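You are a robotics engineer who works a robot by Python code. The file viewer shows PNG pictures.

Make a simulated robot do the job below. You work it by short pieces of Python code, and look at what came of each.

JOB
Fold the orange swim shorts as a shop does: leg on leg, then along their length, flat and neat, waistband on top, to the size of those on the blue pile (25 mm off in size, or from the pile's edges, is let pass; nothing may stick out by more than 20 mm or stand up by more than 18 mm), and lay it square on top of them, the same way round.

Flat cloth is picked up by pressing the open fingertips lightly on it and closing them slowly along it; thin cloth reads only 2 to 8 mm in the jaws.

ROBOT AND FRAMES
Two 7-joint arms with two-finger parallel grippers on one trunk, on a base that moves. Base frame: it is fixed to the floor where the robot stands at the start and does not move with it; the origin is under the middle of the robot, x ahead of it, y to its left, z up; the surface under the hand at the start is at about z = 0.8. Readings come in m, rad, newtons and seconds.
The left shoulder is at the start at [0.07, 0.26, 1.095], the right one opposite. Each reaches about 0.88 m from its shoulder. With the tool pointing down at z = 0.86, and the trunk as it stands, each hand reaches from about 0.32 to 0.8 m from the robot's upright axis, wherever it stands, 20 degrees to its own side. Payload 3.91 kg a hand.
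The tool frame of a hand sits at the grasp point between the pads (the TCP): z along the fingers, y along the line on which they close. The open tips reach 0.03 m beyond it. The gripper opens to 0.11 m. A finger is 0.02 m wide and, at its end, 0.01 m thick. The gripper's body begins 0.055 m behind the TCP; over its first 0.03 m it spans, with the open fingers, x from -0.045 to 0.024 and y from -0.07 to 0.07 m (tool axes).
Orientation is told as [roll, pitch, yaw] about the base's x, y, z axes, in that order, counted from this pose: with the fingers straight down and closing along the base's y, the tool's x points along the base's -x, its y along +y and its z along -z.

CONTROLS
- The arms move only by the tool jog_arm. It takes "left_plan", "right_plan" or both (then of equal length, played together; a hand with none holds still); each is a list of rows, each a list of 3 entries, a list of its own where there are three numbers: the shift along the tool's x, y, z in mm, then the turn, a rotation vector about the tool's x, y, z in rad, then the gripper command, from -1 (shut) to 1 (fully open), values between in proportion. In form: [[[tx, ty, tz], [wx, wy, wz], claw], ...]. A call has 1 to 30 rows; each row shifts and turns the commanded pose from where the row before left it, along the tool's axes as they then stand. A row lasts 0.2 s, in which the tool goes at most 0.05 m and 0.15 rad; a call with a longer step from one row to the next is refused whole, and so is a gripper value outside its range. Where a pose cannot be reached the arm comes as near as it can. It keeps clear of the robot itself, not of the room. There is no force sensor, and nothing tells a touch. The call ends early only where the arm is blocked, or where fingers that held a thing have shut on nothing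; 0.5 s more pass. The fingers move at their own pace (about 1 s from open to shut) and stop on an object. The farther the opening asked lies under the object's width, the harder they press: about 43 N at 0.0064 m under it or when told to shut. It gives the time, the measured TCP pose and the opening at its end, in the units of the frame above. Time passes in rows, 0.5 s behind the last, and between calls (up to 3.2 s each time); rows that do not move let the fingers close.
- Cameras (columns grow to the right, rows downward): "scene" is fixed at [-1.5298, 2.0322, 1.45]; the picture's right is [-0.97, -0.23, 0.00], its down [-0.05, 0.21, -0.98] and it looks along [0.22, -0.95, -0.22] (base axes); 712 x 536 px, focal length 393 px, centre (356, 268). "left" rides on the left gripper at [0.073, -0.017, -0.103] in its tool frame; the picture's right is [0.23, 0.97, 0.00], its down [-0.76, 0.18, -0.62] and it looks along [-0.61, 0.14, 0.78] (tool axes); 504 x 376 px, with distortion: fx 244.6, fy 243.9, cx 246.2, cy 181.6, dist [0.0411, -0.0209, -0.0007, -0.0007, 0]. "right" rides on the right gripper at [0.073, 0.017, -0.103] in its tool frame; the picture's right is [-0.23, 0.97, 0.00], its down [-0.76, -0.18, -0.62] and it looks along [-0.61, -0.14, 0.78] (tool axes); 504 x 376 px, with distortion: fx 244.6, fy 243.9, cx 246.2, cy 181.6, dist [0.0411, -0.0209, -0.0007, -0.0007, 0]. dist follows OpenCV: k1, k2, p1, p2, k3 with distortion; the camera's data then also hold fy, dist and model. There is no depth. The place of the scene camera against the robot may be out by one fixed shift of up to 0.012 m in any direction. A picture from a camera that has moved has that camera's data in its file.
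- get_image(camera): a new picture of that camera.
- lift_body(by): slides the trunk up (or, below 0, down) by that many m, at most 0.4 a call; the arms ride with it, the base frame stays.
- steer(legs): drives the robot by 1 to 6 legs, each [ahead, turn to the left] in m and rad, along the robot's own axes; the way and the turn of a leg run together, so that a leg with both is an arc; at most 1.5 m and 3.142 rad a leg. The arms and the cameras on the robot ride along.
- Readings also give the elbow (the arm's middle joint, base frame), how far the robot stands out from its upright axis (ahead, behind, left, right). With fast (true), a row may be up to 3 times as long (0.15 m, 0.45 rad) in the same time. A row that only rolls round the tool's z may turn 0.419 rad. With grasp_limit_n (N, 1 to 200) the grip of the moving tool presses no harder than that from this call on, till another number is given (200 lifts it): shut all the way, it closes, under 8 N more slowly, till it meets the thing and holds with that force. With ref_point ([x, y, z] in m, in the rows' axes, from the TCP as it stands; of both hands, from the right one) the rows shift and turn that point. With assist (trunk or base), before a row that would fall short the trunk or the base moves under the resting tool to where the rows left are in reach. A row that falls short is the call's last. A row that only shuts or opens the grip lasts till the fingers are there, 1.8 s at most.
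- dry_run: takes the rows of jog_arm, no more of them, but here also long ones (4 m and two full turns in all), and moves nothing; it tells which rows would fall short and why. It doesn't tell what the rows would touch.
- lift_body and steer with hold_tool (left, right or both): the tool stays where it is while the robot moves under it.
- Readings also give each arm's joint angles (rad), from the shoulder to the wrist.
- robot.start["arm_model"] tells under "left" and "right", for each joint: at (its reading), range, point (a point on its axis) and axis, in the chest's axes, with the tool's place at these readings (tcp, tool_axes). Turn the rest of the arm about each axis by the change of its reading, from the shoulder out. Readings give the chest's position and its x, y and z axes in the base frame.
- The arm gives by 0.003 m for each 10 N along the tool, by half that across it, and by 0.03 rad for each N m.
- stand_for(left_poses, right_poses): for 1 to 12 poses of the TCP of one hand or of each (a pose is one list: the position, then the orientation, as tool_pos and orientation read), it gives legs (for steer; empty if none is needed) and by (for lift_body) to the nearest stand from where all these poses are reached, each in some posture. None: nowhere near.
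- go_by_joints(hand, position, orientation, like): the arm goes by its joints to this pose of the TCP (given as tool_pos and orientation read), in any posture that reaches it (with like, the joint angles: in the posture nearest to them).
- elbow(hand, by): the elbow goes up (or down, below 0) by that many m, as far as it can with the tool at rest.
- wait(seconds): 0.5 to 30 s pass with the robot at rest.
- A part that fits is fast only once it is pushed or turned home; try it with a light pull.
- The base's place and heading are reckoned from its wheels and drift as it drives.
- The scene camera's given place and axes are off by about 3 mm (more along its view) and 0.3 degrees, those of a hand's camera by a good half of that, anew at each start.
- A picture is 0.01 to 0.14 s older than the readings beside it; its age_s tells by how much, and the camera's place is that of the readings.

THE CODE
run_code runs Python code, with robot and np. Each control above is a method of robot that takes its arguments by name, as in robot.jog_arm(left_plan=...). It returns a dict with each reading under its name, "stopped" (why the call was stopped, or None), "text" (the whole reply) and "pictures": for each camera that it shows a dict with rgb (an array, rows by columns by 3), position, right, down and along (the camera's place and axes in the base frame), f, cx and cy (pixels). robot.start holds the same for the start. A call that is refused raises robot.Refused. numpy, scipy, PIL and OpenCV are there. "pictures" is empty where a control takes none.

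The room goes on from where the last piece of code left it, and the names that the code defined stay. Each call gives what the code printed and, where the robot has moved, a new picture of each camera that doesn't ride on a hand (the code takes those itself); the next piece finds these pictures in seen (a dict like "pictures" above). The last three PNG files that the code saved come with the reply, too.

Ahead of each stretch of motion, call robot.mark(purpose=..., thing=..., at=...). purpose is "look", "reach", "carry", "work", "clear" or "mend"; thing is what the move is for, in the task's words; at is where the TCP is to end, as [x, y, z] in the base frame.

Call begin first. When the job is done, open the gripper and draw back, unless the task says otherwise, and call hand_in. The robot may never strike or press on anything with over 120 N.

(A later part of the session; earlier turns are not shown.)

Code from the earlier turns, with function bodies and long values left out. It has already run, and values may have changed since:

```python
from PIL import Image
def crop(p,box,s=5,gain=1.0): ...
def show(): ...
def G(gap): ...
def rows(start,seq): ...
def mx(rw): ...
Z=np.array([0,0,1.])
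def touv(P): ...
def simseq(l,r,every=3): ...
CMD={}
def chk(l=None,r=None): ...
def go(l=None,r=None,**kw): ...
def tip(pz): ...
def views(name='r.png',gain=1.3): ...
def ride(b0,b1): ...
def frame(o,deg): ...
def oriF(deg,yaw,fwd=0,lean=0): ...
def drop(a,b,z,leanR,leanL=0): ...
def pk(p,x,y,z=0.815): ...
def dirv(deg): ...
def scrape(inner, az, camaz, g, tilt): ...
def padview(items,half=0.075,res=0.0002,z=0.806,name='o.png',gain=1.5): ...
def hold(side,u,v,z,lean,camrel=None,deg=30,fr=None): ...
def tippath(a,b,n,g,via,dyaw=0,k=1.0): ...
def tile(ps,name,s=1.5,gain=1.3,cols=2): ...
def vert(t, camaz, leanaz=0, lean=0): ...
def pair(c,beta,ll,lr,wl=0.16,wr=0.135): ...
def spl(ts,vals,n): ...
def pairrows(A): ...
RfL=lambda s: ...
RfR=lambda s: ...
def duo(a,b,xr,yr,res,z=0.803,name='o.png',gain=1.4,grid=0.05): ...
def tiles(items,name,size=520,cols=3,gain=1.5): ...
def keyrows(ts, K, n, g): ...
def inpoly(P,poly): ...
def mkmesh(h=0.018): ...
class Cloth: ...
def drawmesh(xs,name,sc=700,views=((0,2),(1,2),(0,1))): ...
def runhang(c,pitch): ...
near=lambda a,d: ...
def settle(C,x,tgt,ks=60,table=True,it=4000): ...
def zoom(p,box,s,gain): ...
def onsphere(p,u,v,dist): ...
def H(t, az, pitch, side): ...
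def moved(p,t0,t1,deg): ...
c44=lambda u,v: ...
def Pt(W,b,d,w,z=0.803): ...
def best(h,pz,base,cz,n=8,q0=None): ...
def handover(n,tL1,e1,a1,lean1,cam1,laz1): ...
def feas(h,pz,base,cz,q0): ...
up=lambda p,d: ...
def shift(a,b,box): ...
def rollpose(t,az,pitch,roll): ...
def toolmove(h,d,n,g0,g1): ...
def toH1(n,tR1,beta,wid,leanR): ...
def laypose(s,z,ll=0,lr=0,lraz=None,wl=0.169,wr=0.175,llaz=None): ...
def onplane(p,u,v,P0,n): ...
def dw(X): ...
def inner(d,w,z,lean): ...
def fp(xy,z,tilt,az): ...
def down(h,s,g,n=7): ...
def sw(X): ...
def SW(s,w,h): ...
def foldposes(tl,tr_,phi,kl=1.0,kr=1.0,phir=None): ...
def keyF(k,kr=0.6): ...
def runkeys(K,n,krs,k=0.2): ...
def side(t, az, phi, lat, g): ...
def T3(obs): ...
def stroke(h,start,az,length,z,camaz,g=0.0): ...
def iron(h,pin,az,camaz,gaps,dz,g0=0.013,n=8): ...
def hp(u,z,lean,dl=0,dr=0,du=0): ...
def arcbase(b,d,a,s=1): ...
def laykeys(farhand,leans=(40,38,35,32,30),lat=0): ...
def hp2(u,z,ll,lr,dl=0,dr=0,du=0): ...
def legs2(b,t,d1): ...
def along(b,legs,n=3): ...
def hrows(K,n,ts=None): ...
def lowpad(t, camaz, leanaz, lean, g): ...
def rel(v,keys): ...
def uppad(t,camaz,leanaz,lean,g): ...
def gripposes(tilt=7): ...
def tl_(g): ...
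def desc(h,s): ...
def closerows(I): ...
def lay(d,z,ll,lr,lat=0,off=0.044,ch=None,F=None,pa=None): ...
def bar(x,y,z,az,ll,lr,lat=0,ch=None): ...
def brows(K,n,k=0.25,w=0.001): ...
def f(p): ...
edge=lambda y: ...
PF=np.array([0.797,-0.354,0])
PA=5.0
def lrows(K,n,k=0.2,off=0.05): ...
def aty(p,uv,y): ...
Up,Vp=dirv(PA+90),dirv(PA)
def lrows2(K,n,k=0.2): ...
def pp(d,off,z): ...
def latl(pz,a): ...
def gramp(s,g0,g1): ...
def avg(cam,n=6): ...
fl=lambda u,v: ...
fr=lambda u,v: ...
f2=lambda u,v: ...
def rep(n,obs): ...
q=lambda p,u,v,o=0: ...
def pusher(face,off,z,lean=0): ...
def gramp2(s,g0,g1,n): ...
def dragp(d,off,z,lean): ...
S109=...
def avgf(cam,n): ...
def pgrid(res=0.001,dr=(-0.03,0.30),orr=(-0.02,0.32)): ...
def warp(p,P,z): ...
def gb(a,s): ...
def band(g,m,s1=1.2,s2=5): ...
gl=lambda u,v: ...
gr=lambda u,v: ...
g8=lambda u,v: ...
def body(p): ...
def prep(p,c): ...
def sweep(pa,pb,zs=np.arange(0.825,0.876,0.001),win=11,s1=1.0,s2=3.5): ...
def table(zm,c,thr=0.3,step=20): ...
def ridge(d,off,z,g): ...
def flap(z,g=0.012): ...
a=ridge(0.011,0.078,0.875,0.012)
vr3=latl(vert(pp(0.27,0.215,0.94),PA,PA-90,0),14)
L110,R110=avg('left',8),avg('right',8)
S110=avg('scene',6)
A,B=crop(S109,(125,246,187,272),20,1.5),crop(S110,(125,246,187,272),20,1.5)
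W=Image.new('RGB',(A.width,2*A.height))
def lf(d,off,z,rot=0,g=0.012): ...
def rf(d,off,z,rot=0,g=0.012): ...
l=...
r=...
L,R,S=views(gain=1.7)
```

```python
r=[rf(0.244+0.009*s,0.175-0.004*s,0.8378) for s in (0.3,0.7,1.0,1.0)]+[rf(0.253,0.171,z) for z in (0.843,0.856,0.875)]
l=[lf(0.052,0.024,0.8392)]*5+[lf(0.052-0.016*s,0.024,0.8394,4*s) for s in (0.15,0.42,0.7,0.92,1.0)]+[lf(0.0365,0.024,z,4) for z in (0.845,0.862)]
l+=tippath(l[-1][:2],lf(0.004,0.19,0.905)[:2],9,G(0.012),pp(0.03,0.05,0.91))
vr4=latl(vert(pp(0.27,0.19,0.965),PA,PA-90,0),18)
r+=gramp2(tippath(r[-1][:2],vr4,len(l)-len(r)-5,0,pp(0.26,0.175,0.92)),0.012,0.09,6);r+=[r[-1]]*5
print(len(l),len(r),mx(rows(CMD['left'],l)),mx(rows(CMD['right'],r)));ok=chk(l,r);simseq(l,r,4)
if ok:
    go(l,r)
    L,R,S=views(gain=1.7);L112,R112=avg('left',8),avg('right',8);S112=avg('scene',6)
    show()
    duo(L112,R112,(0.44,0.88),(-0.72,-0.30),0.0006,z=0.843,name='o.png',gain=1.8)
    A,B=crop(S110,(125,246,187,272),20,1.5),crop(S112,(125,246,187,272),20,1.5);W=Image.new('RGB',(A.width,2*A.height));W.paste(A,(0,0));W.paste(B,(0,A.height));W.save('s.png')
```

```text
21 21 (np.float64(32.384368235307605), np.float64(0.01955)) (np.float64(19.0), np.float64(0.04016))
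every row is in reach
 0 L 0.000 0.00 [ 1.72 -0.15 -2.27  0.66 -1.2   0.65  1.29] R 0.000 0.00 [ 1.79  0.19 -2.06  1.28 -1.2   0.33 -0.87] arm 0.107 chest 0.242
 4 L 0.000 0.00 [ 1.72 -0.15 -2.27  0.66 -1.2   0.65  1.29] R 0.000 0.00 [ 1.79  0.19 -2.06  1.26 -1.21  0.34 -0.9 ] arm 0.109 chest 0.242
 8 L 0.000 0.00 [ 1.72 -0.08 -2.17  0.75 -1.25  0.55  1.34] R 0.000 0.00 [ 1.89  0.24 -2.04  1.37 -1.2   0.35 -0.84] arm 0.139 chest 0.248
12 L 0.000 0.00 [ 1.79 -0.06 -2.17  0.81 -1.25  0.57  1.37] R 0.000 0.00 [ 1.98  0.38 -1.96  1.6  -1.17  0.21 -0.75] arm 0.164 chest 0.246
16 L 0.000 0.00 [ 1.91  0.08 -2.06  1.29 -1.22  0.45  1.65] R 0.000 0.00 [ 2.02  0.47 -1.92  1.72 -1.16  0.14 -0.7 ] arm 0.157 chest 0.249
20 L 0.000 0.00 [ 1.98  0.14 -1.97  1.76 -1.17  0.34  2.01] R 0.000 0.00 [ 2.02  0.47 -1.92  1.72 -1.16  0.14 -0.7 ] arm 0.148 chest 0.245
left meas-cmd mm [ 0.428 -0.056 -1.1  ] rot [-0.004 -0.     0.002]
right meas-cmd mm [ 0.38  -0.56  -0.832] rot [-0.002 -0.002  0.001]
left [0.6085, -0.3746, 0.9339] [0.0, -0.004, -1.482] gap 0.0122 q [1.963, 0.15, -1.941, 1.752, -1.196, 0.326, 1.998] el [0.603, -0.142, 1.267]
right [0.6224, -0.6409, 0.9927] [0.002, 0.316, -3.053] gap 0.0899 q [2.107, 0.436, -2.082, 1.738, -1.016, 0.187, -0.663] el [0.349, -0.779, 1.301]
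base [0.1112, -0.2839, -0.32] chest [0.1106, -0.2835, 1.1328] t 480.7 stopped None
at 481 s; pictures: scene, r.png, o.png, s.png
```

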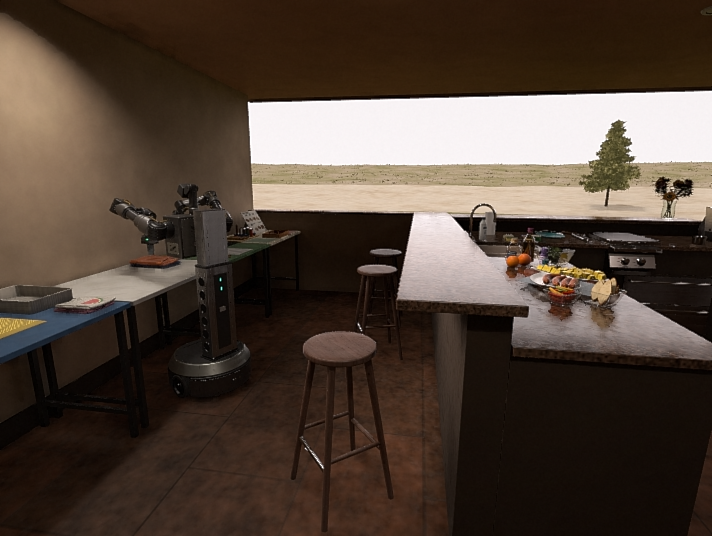

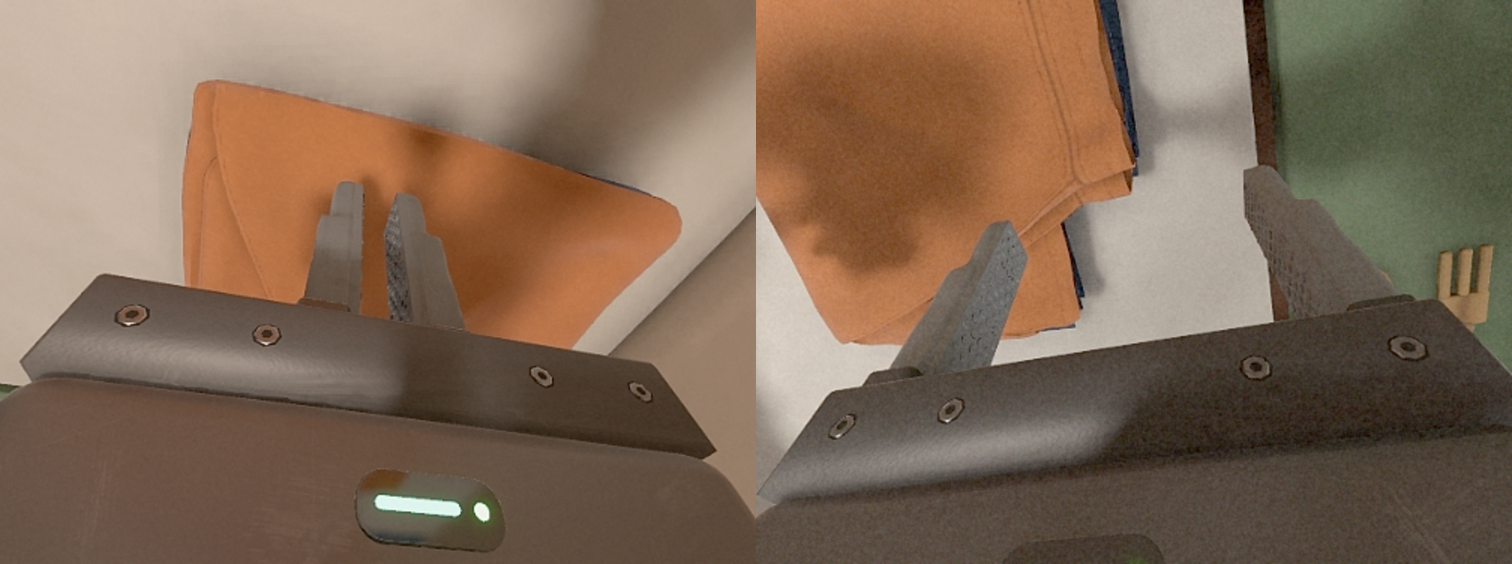

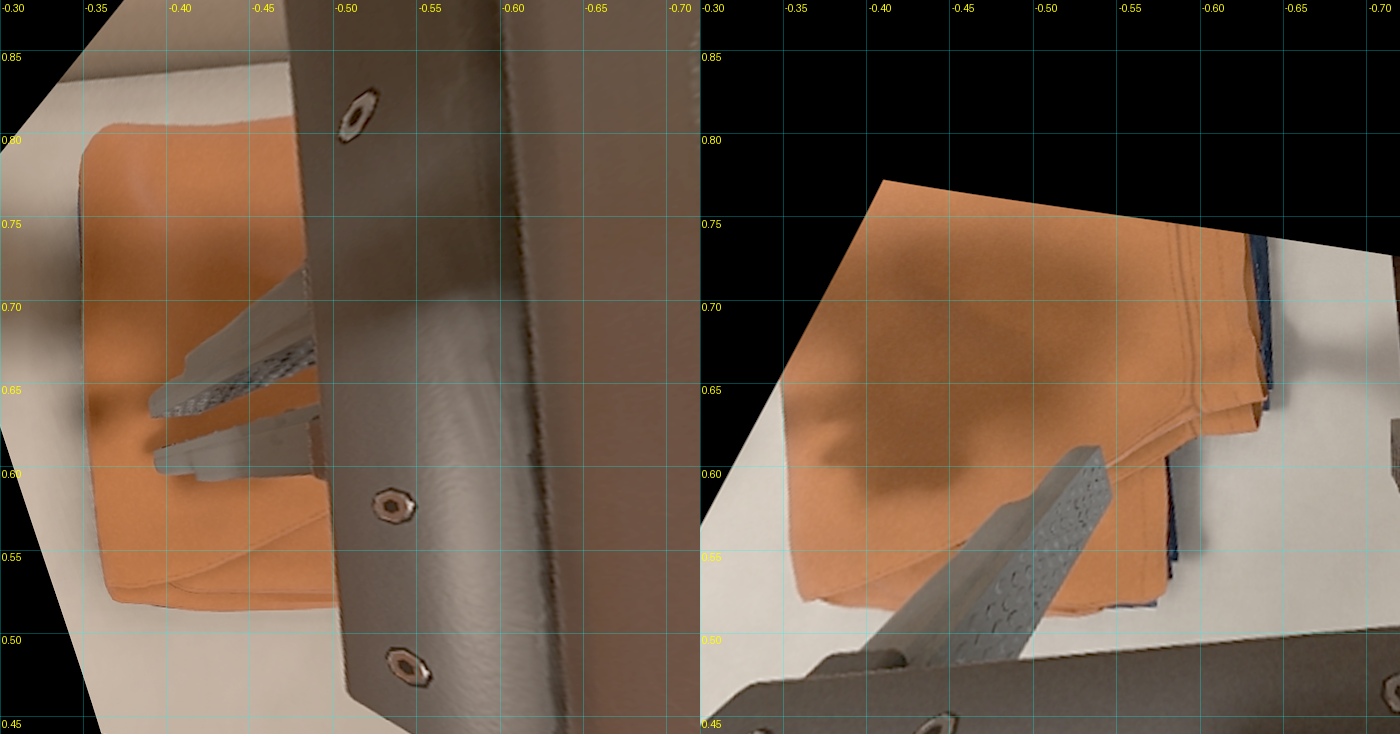

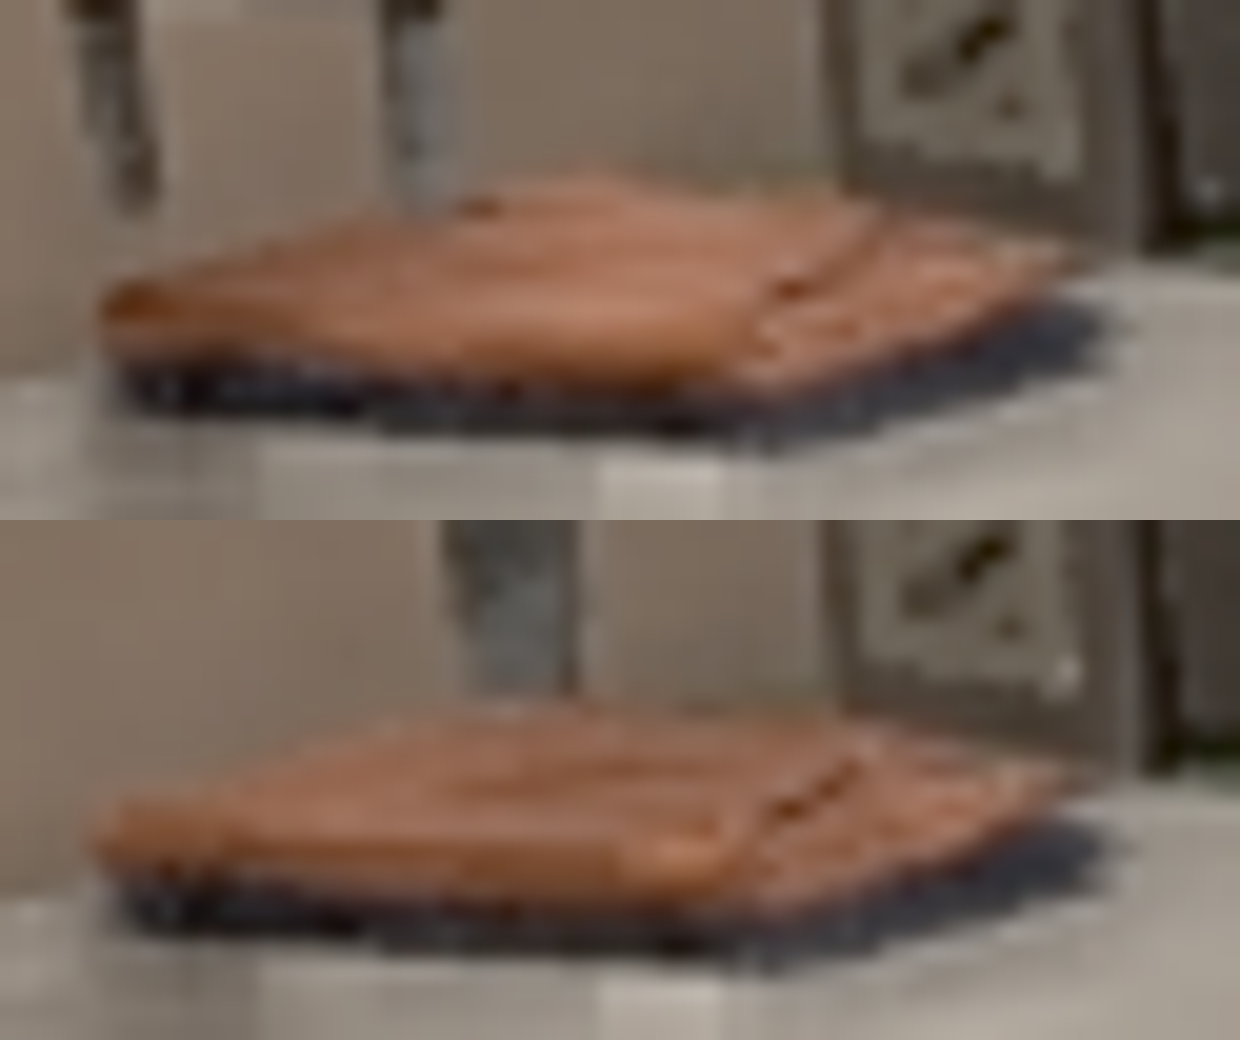

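```python
LF2,RF2=avgf('left',20),avgf('right',20)
ds,os_,P=pgrid(dr=(-0.03,0.30))
zm,c=sweep(prep(LF2,'L'),prep(RF2,'R'),win=12);print(np.percentile(c[c>0],[25,50,75]).round(2));table(zm,c,0.2)
a=zoom(L112,(105,40,245,200),6,1.4);b=zoom(R112,(0,120,140,245),7,1.4)
W=Image.new('RGB',(a.width+b.width,max(a.height,b.height)));W.paste(a,(0,0));W.paste(b,(a.width,0));W.save('z.png')
for p in (L112,R112):print(np.round(p['position'],3))
```

```text
[0.25 0.39 0.5 ]
      d=   0   20   40   60   80  100  120  140  160  180  200  220  240  260  280
off    0    .    .    .    .    .    .    .    .    .    .    .    .    .    .    .
off   20    .    .    .    .    .    .    .    .    .    .    .    .    .    .    .
off   40    .    .   34   47   48   32    .    .    .    .    .    .    .    .    .
off   60    .    .   42   48   47   47    .    .    .    .    .    .    .    .    .
off   80    .    .   50   49   53   47    .    .    .    .    .    .    .    .    .
off  100    .   50   66   70   53    .    .    .    .    .    .    .    .    .    .
off  120   41   50   48   47    .    .    .    .    .    .    .    .    .    .    .
off  140   51   50    .    .    .    .    .    .    .    .    .    .    .    .    .
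off  160   51   50    .    .    .    .    .    .    .    .    .    .    .    .    .
off  180   51   49    .    .    .    .    .    .    .    .    .    .    .    .    .
off  200   52   52    .    .    .    .    .    .    .    .    .    .    .    .    .
off  220   44   58   47   35   43    .    .    .    .    .    .    .    .    .    .
off  240    .    .    .   51   30    .    .    .    .    .    .    .    .    .    .
off  260   48   48   46   47    .    .    .    .    .    .    .    .    .    .    .
off  280    .   39    .    .    .    .    .    .    .    .    .    .    .    .    .
off  300    .    .    .    .    .    .    .    .    .    .    .    .    .    .    .
[ 0.585 -0.304  1.036]
[ 0.661 -0.654  1.114]
at 481 s; pictures: z.png
```

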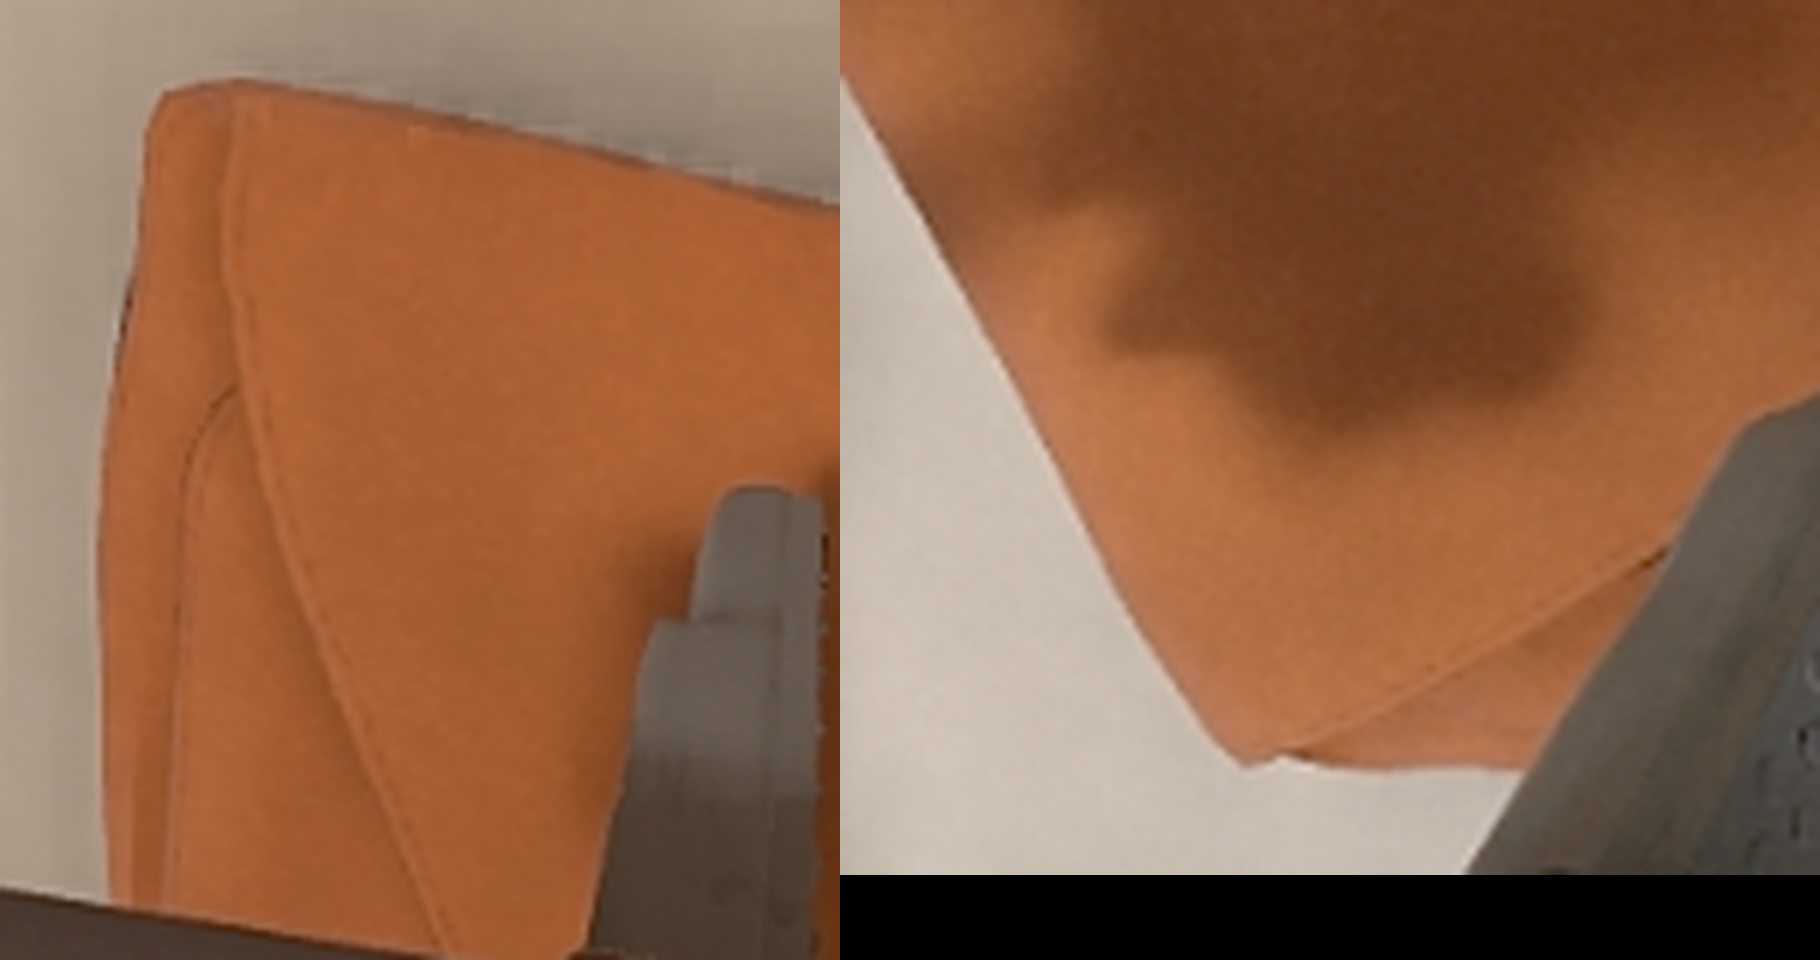

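```python
eL=vert((0.60,-0.385,1.06),PA+90,PA-90,10);eR=latl(vert((0.555,-0.66,1.03),PA,PA-90,0),24)
l=gramp2(tippath(CMD['left'],eL,8,0,(tip(CMD['left'])+tip(eL))/2),0.012,0.11,6)
r=gramp2(tippath(CMD['right'],eR,8,0,(tip(CMD['right'])+tip(eR))/2+0.01*Z),0.09,0.11,4)
print(mx(rows(CMD['left'],l)),mx(rows(CMD['right'],r)));ok=chk(l,r);simseq(l,r,4)
robot.mark(purpose='clear',thing='orange swim shorts',at=[float(v) for v in eL[0]])
if ok:
    go(l,r)
    L,R,S=views(gain=1.5);L113,R113=avg('left',8),avg('right',8);S113=avg('scene',6)
    show()
    duo(L113,R113,(0.44,0.88),(-0.72,-0.30),0.0006,z=0.845,name='o.png',gain=1.6)
    crop(S113,(125,246,187,272),20,1.5).save('s.png')
```

```text
(np.float64(22.410723393054496), np.float64(0.0252)) (np.float64(16.373450980169086), np.float64(0.01512))
every row is in reach
 0 L 0.000 0.00 [ 2.    0.15 -1.96  1.77 -1.16  0.35  2.01] R 0.000 0.00 [ 2.04  0.48 -1.93  1.75 -1.15  0.14 -0.69] arm 0.151 chest 0.243
 4 L 0.000 0.00 [ 2.17  0.22 -1.89  1.8  -1.15  0.48  2.03] R 0.000 0.00 [ 2.15  0.61 -1.9   1.95 -1.18  0.13 -0.61] arm 0.169 chest 0.234
 7 L 0.000 0.00 [ 2.26  0.25 -1.85  1.78 -1.14  0.56  2.02] R 0.000 0.00 [ 2.21  0.69 -1.88  2.07 -1.19  0.13 -0.57] arm 0.185 chest 0.233
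left meas-cmd mm [ 0.154 -0.39  -0.644] rot [0.001 0.004 0.001]
right meas-cmd mm [ 0.856 -0.437 -1.306] rot [ 0.003  0.    -0.   ]
left [0.5997, -0.3802, 1.0889] [-0.004, -0.173, -1.482] gap 0.1099 q [2.203, 0.258, -1.765, 1.759, -1.241, 0.534, 1.991] el [0.569, -0.09, 1.348]
right [0.5437, -0.6615, 1.0561] [-0.003, 0.419, -3.056] gap 0.1099 q [2.302, 0.661, -2.037, 2.072, -1.061, 0.15, -0.555] el [0.261, -0.829, 1.333]
base [0.1113, -0.2839, -0.32] chest [0.1106, -0.2835, 1.1326] t 482.8 stopped None
at 483 s; pictures: scene, r.png, o.png, s.png
```

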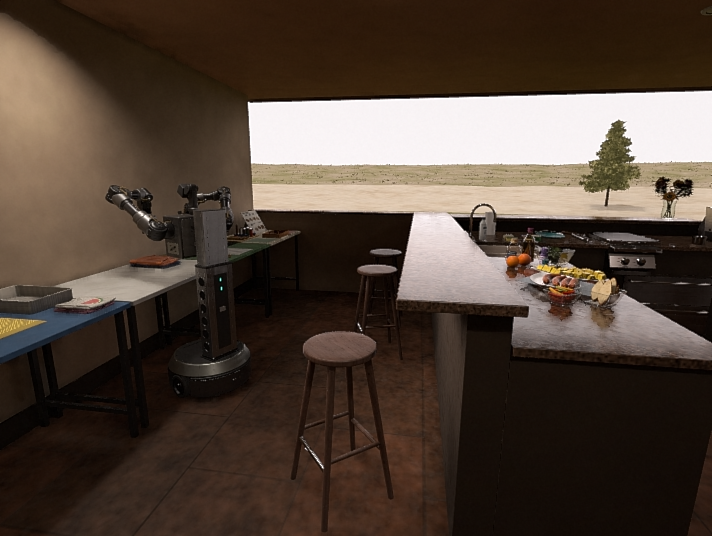

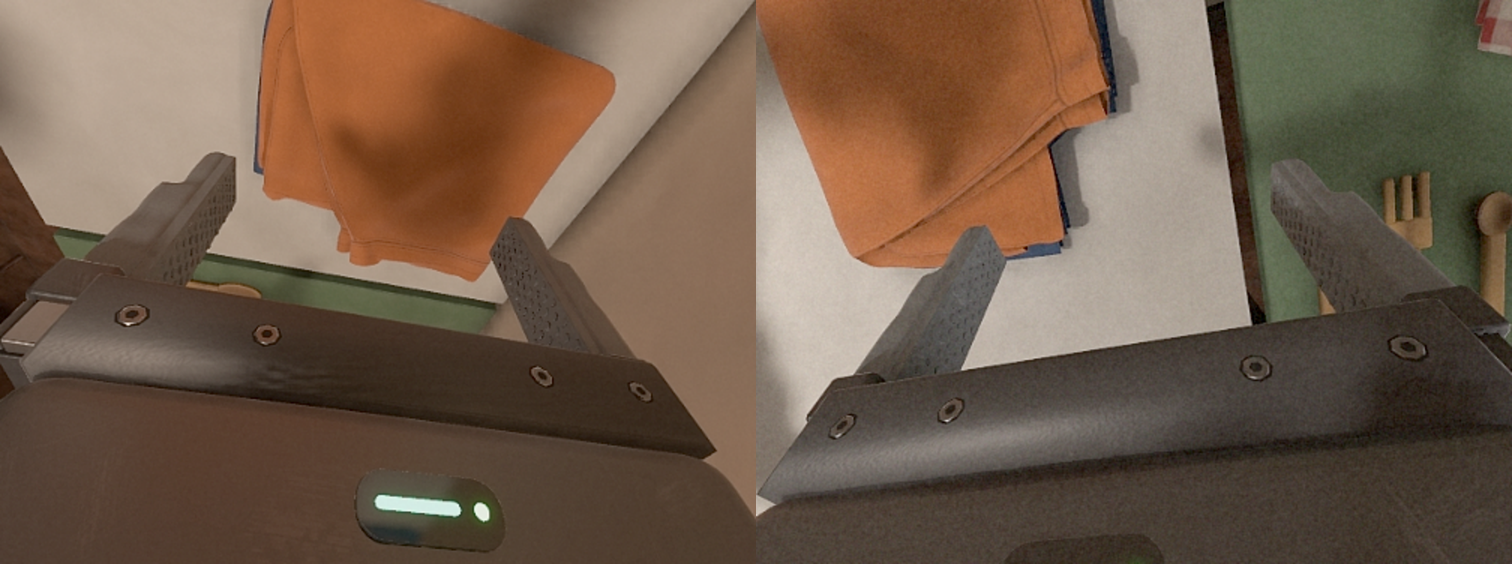

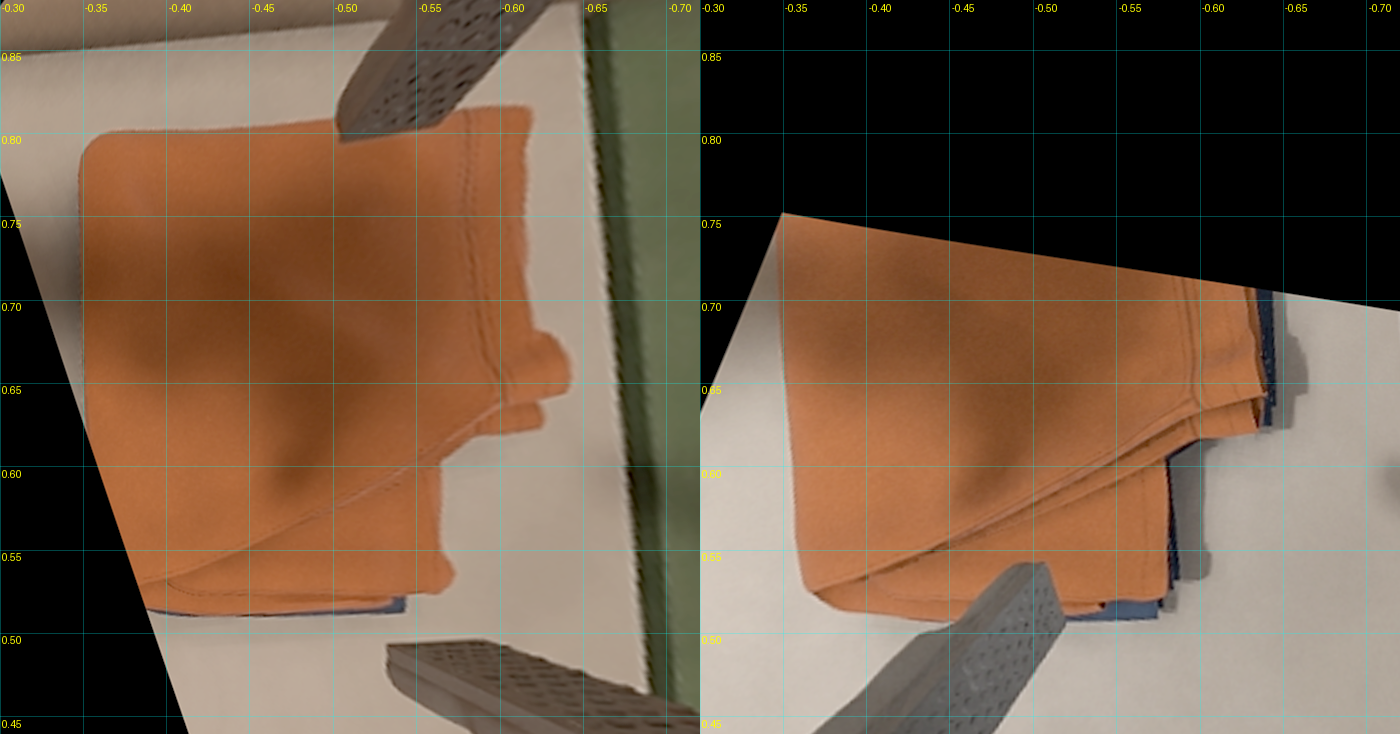

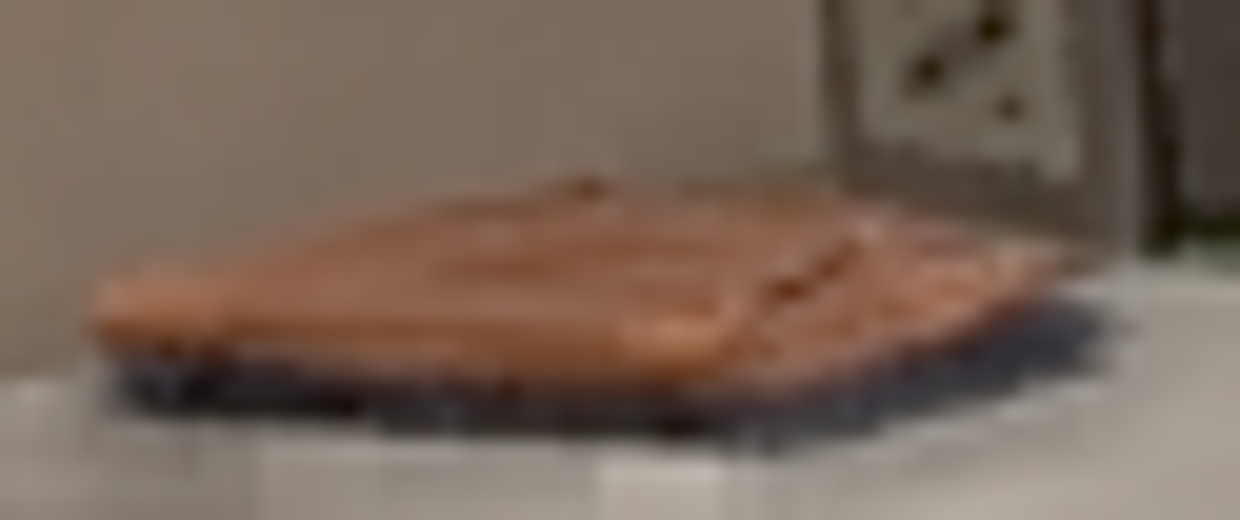

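```python
LF3,RF3=avgf('left',20),avgf('right',20)
for n,(a,b) in {'L113-R113':(prep(LF3,'L'),prep(RF3,'R')),'L113-R112':(prep(LF3,'L'),prep(RF2,'R')),'L112-L113':(prep(LF2,'L'),prep(LF3,'L'))}.items():
    zm,c=sweep(a,b,win=12);print(n,np.percentile(c[c>0],[25,50,75]).round(2));table(zm,c,0.22)
a=zoom(L113,(165,105,335,195),7,1.4);b=zoom(R113,(170,20,255,110),7,1.4);c_=zoom(R112,(190,70,275,160),7,1.4)
W=Image.new('RGB',(a.width,a.height*2));W.paste(a,(0,0));W.paste(b,(0,a.height));W.paste(c_,(b.width,a.height));W.save('z.png')
```

```text
L113-R113 [0.29 0.39 0.5 ]
      d=   0   20   40   60   80  100  120  140  160  180  200  220  240  260  280
off    0    .    .    .    .    .    .    .    .    .    .    .    .    .    .    .
off   20    .    .    .    .    .    .    .    .    .    .    .    .    .    .    .
off   40    .    .    .    .    .    .    .    .    .    .    .    .    .    .    .
off   60    .   54    .    .    .    .    .    .    .    .    .    .    .    .    .
off   80   53   53   50   49   49    .   47    .    .    .    .    .    .    .    .
off  100   52   52   49   48   53   53   54   46   45   44   42    .    .    .    .
off  120   51   51   48   47   47   47   52   49   45   44   42   40   40    .    .
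off  140   51   50   48   47   47   47   47   50   48   46   43   40   41    .    .
off  160   51   50   48   47   47   46   46   46   47   47   45    .   51   44    .
off  180   52   50   48   47   47   47   46   46   46   46   47   50   50    .    .
off  200   52   51   49   48   47   47   47   47   54    .    .    .    .    .    .
off  220   53   53    .   49   49   47   51   54   37   36    .    .    .    .    .
off  240   55   54   53   53   52   48   47   36   36   36    .    .    .    .    .
off  260    .   51   53   53   52   49   34   42   38   38    .    .    .    .    .
off  280    .   47   53    .    .    .    .   33    .    .    .    .    .    .    .
off  300    .    .    .    .    .    .    .    .    .    .    .    .    .    .    .
L113-R112 [0.21 0.3  0.4 ]
      d=   0   20   40   60   80  100  120  140  160  180  200  220  240  260  280
off    0    .    .    .    .    .    .    .    .    .    .    .    .    .    .    .
off   20    .    .    .    .    .    .    .    .    .    .    .    .    .    .    .
off   40    .    .    .   47   48    .    .    .    .    .    .    .    .    .    .
off   60    .    .   42   48   48   47   46    .   47    .    .    .    .    .    .
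off   80    .    .   49   49   49   47   46   46   46   45   41   40   40    .    .
off  100    .   50   49   48   54   53   54   46   45   44   41   40   40    .    .
off  120   40   40   48   47   47   53   53   49   45   43   42   40   40    .    .
off  140   51    .   48   47   47   47   49   50   47   43   42   40   40   34    .
off  160   52    .   48   47   47   47   46   46    .    .    .    .   42   43    .
off  180   52   49   48    .    .   70   76   33   33    .   69   43   50    .    .
off  200   52    .    .    .    .   75   75   45   33    .    .    .    .    .    .
off  220   53    .    .    .    .    .    .    .    .   25   25    .    .    .    .
off  240    .    .    .    .   52    .    .    .    .   25    .    .    .    .    .
off  260    .   38   38   41    .    .    .    .    .    .    .    .    .    .    .
off  280    .    .    .    .    .    .    .    .    .    .    .    .    .    .    .
off  300    .    .    .    .    .    .    .    .    .    .    .    .    .    .    .
L112-L113 [0.46 0.62 0.7 ]
      d=   0   20   40   60   80  100  120  140  160  180  200  220  240  260  280
off    0    .    .    .    .    .    .    .    .    .    .    .    .    .    .    .
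off   20   53   53   50   50   51   48    .    .    .    .    .    .    .    .    .
off   40   53   53   49   48   48   49    .    .    .    .    .    .    .    .    .
off   60   53   53   49   47   46   46    .    .    .    .    .    .    .    .    .
off   80   52   52   49   48   47   47    .    .    .    .    .    .    .    .    .
off  100   50   50   48   48   49    .    .    .    .    .    .    .    .    .    .
off  120   48   49   48   46    .    .    .    .    .    .    .    .    .    .    .
off  140   49    .    .    .    .    .    .    .    .    .    .    .    .    .    .
off  160   52   52    .    .    .    .    .    .    .    .    .    .    .    .    .
off  180   51   49    .    .    .    .    .    .    .    .    .    .    .    .    .
off  200   50   50    .    .    .    .    .    .    .    .    .    .    .    .    .
off  220   50   50   50   50   51   48    .    .    .    .    .    .    .    .    .
off  240   53   53   53   53   52   53    .    .    .    .    .    .    .    .    .
off  260    .   53   53   52   49   45   35    .    .    .    .    .    .    .    .
off  280    .   38   47   43   42   42   33    .    .    .    .    .    .    .    .
off  300    .    .    .    .    .    .    .    .    .    .    .    .    .    .    .
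at 483 s; pictures: z.png
```

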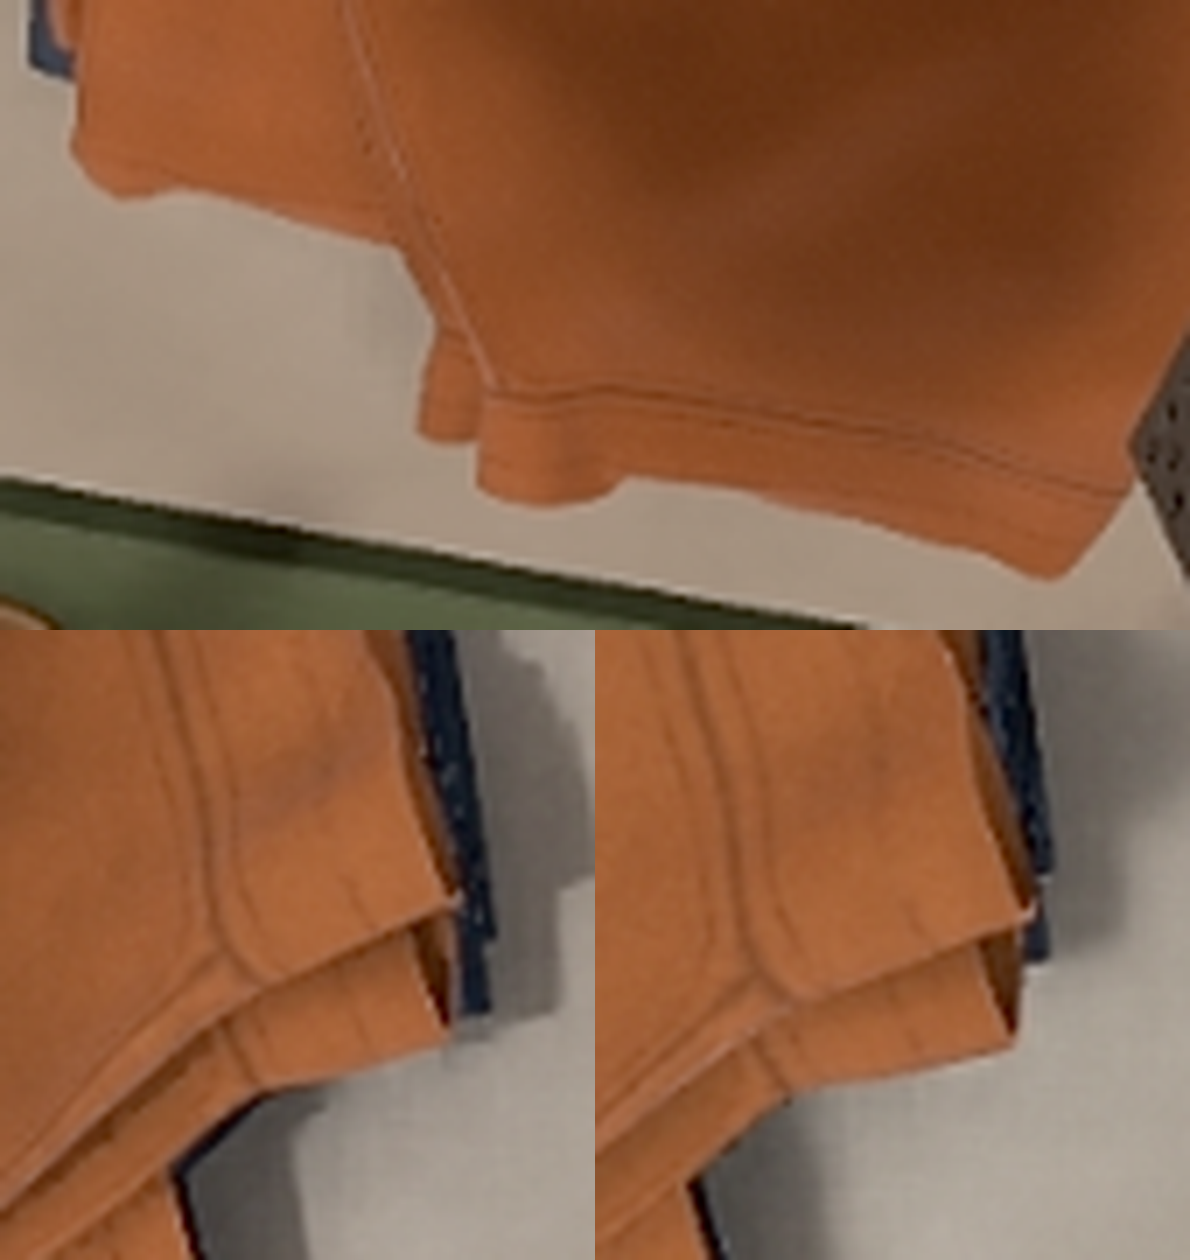

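```python
S0=robot.start['pictures']['scene']
A,B=crop(S0,(0,200,320,350),5,1.4),crop(S113,(0,200,320,350),5,1.4);W=Image.new('RGB',(A.width,2*A.height));W.paste(A,(0,0));W.paste(B,(0,A.height));W.save('s.png')
for n,xy in {'fold far':(0.77,-0.348),'fold near':(0.58,-0.355),'waist far':(0.812,-0.619),'waist side':(0.644,-0.638),'far edge at fold':(0.801,-0.37),'near edge':(0.511,-0.47)}.items():
    X=np.array([*xy,0]);print(n,round((PF-X)@Up,3),round((PF-X)@Vp,3))
show()
```

```text
fold far -0.008 0.026
fold near -0.018 0.216
waist far 0.265 0.008
waist side 0.27 0.177
far edge at fold 0.016 -0.003
near edge 0.091 0.295
left [0.5997, -0.3802, 1.0889] [-0.004, -0.173, -1.482] gap 0.1099 q [2.203, 0.258, -1.765, 1.759, -1.241, 0.534, 1.991] el [0.569, -0.09, 1.348]
right [0.5437, -0.6615, 1.0561] [-0.003, 0.419, -3.056] gap 0.1099 q [2.302, 0.661, -2.037, 2.072, -1.061, 0.15, -0.555] el [0.261, -0.829, 1.333]
base [0.1113, -0.2839, -0.32] chest [0.1106, -0.2835, 1.1326] t 482.8 stopped None
at 483 s; pictures: s.png
```

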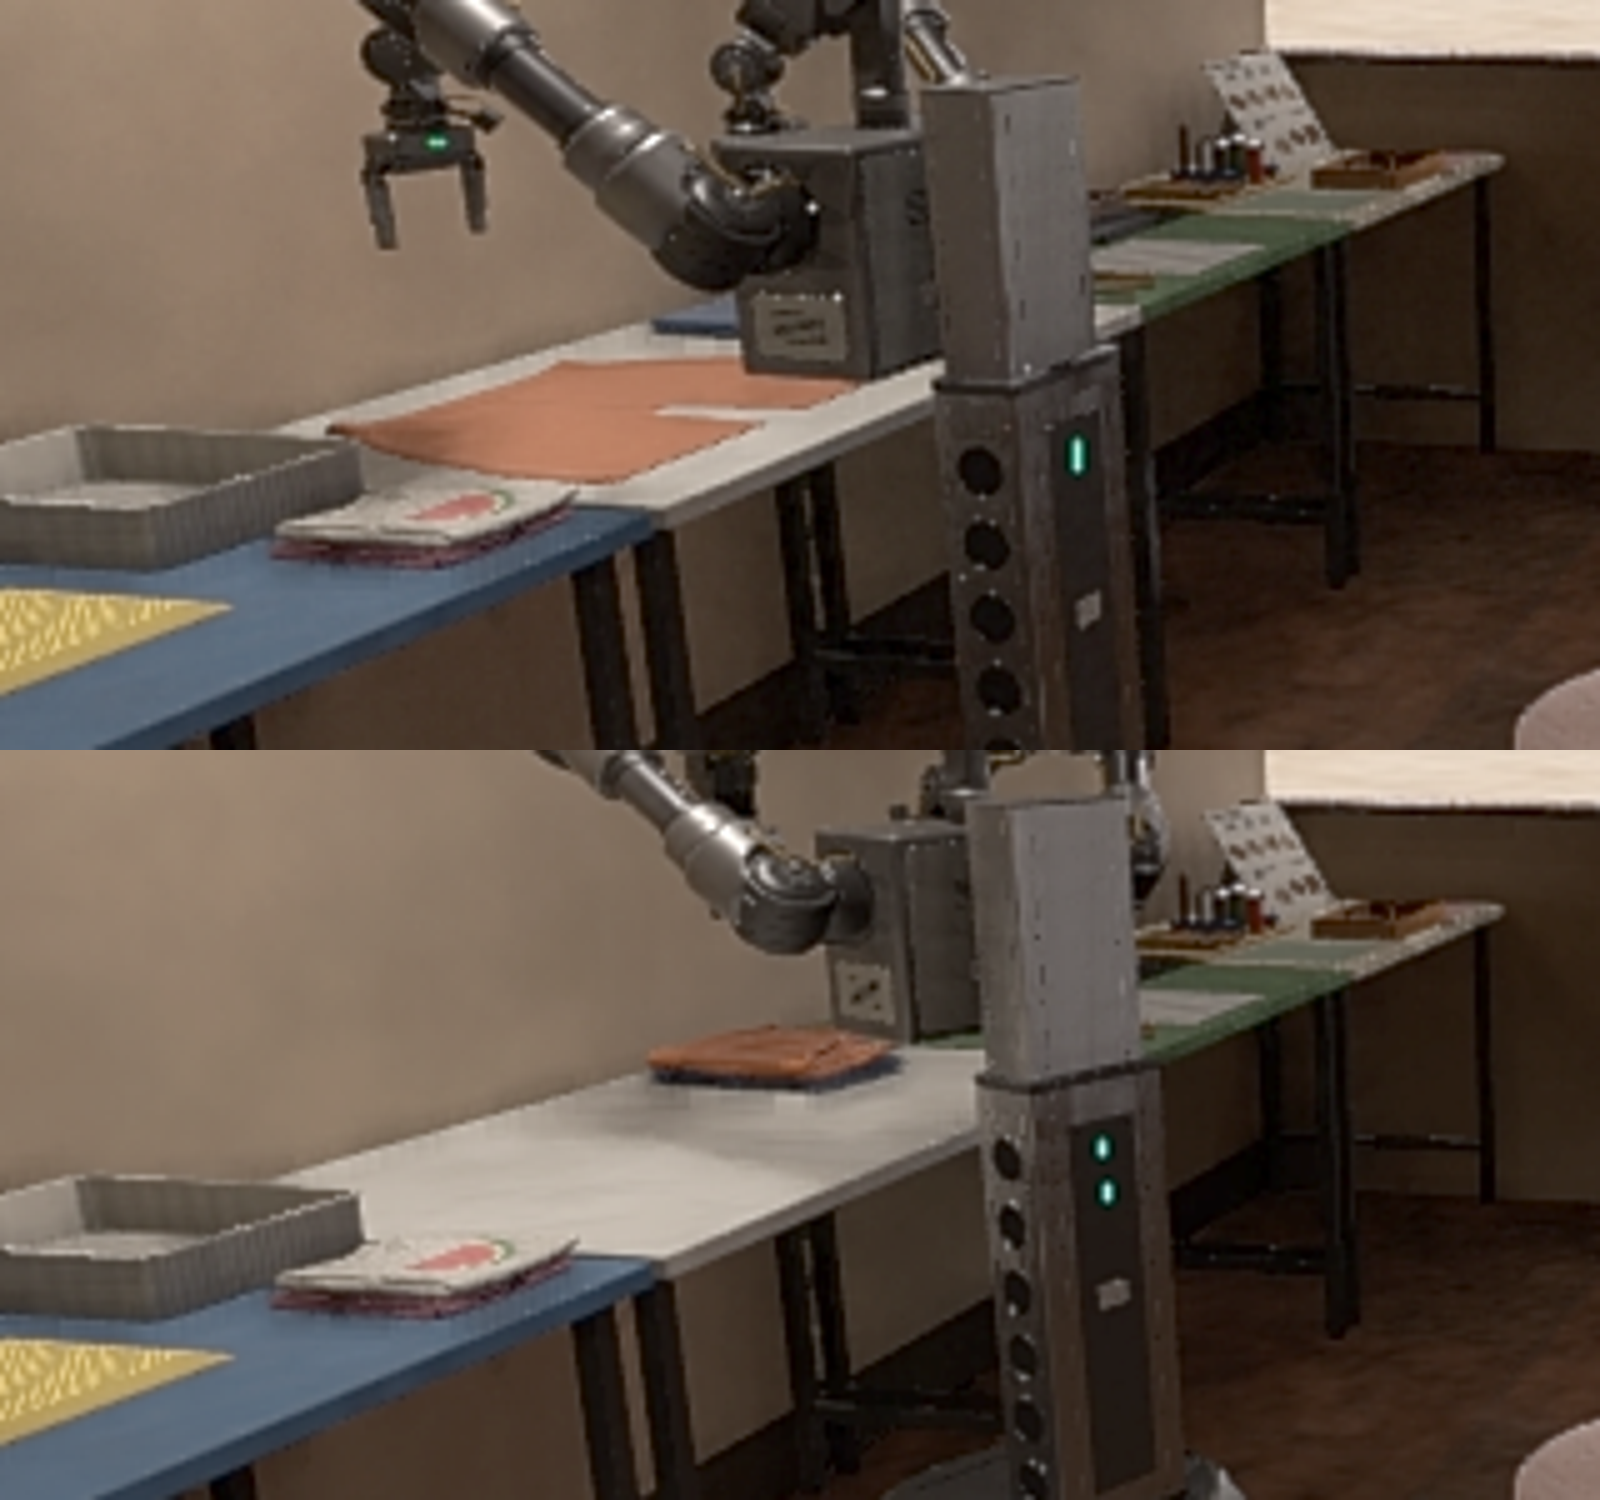

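Request:
hand_in()

```text
Handed in.
```

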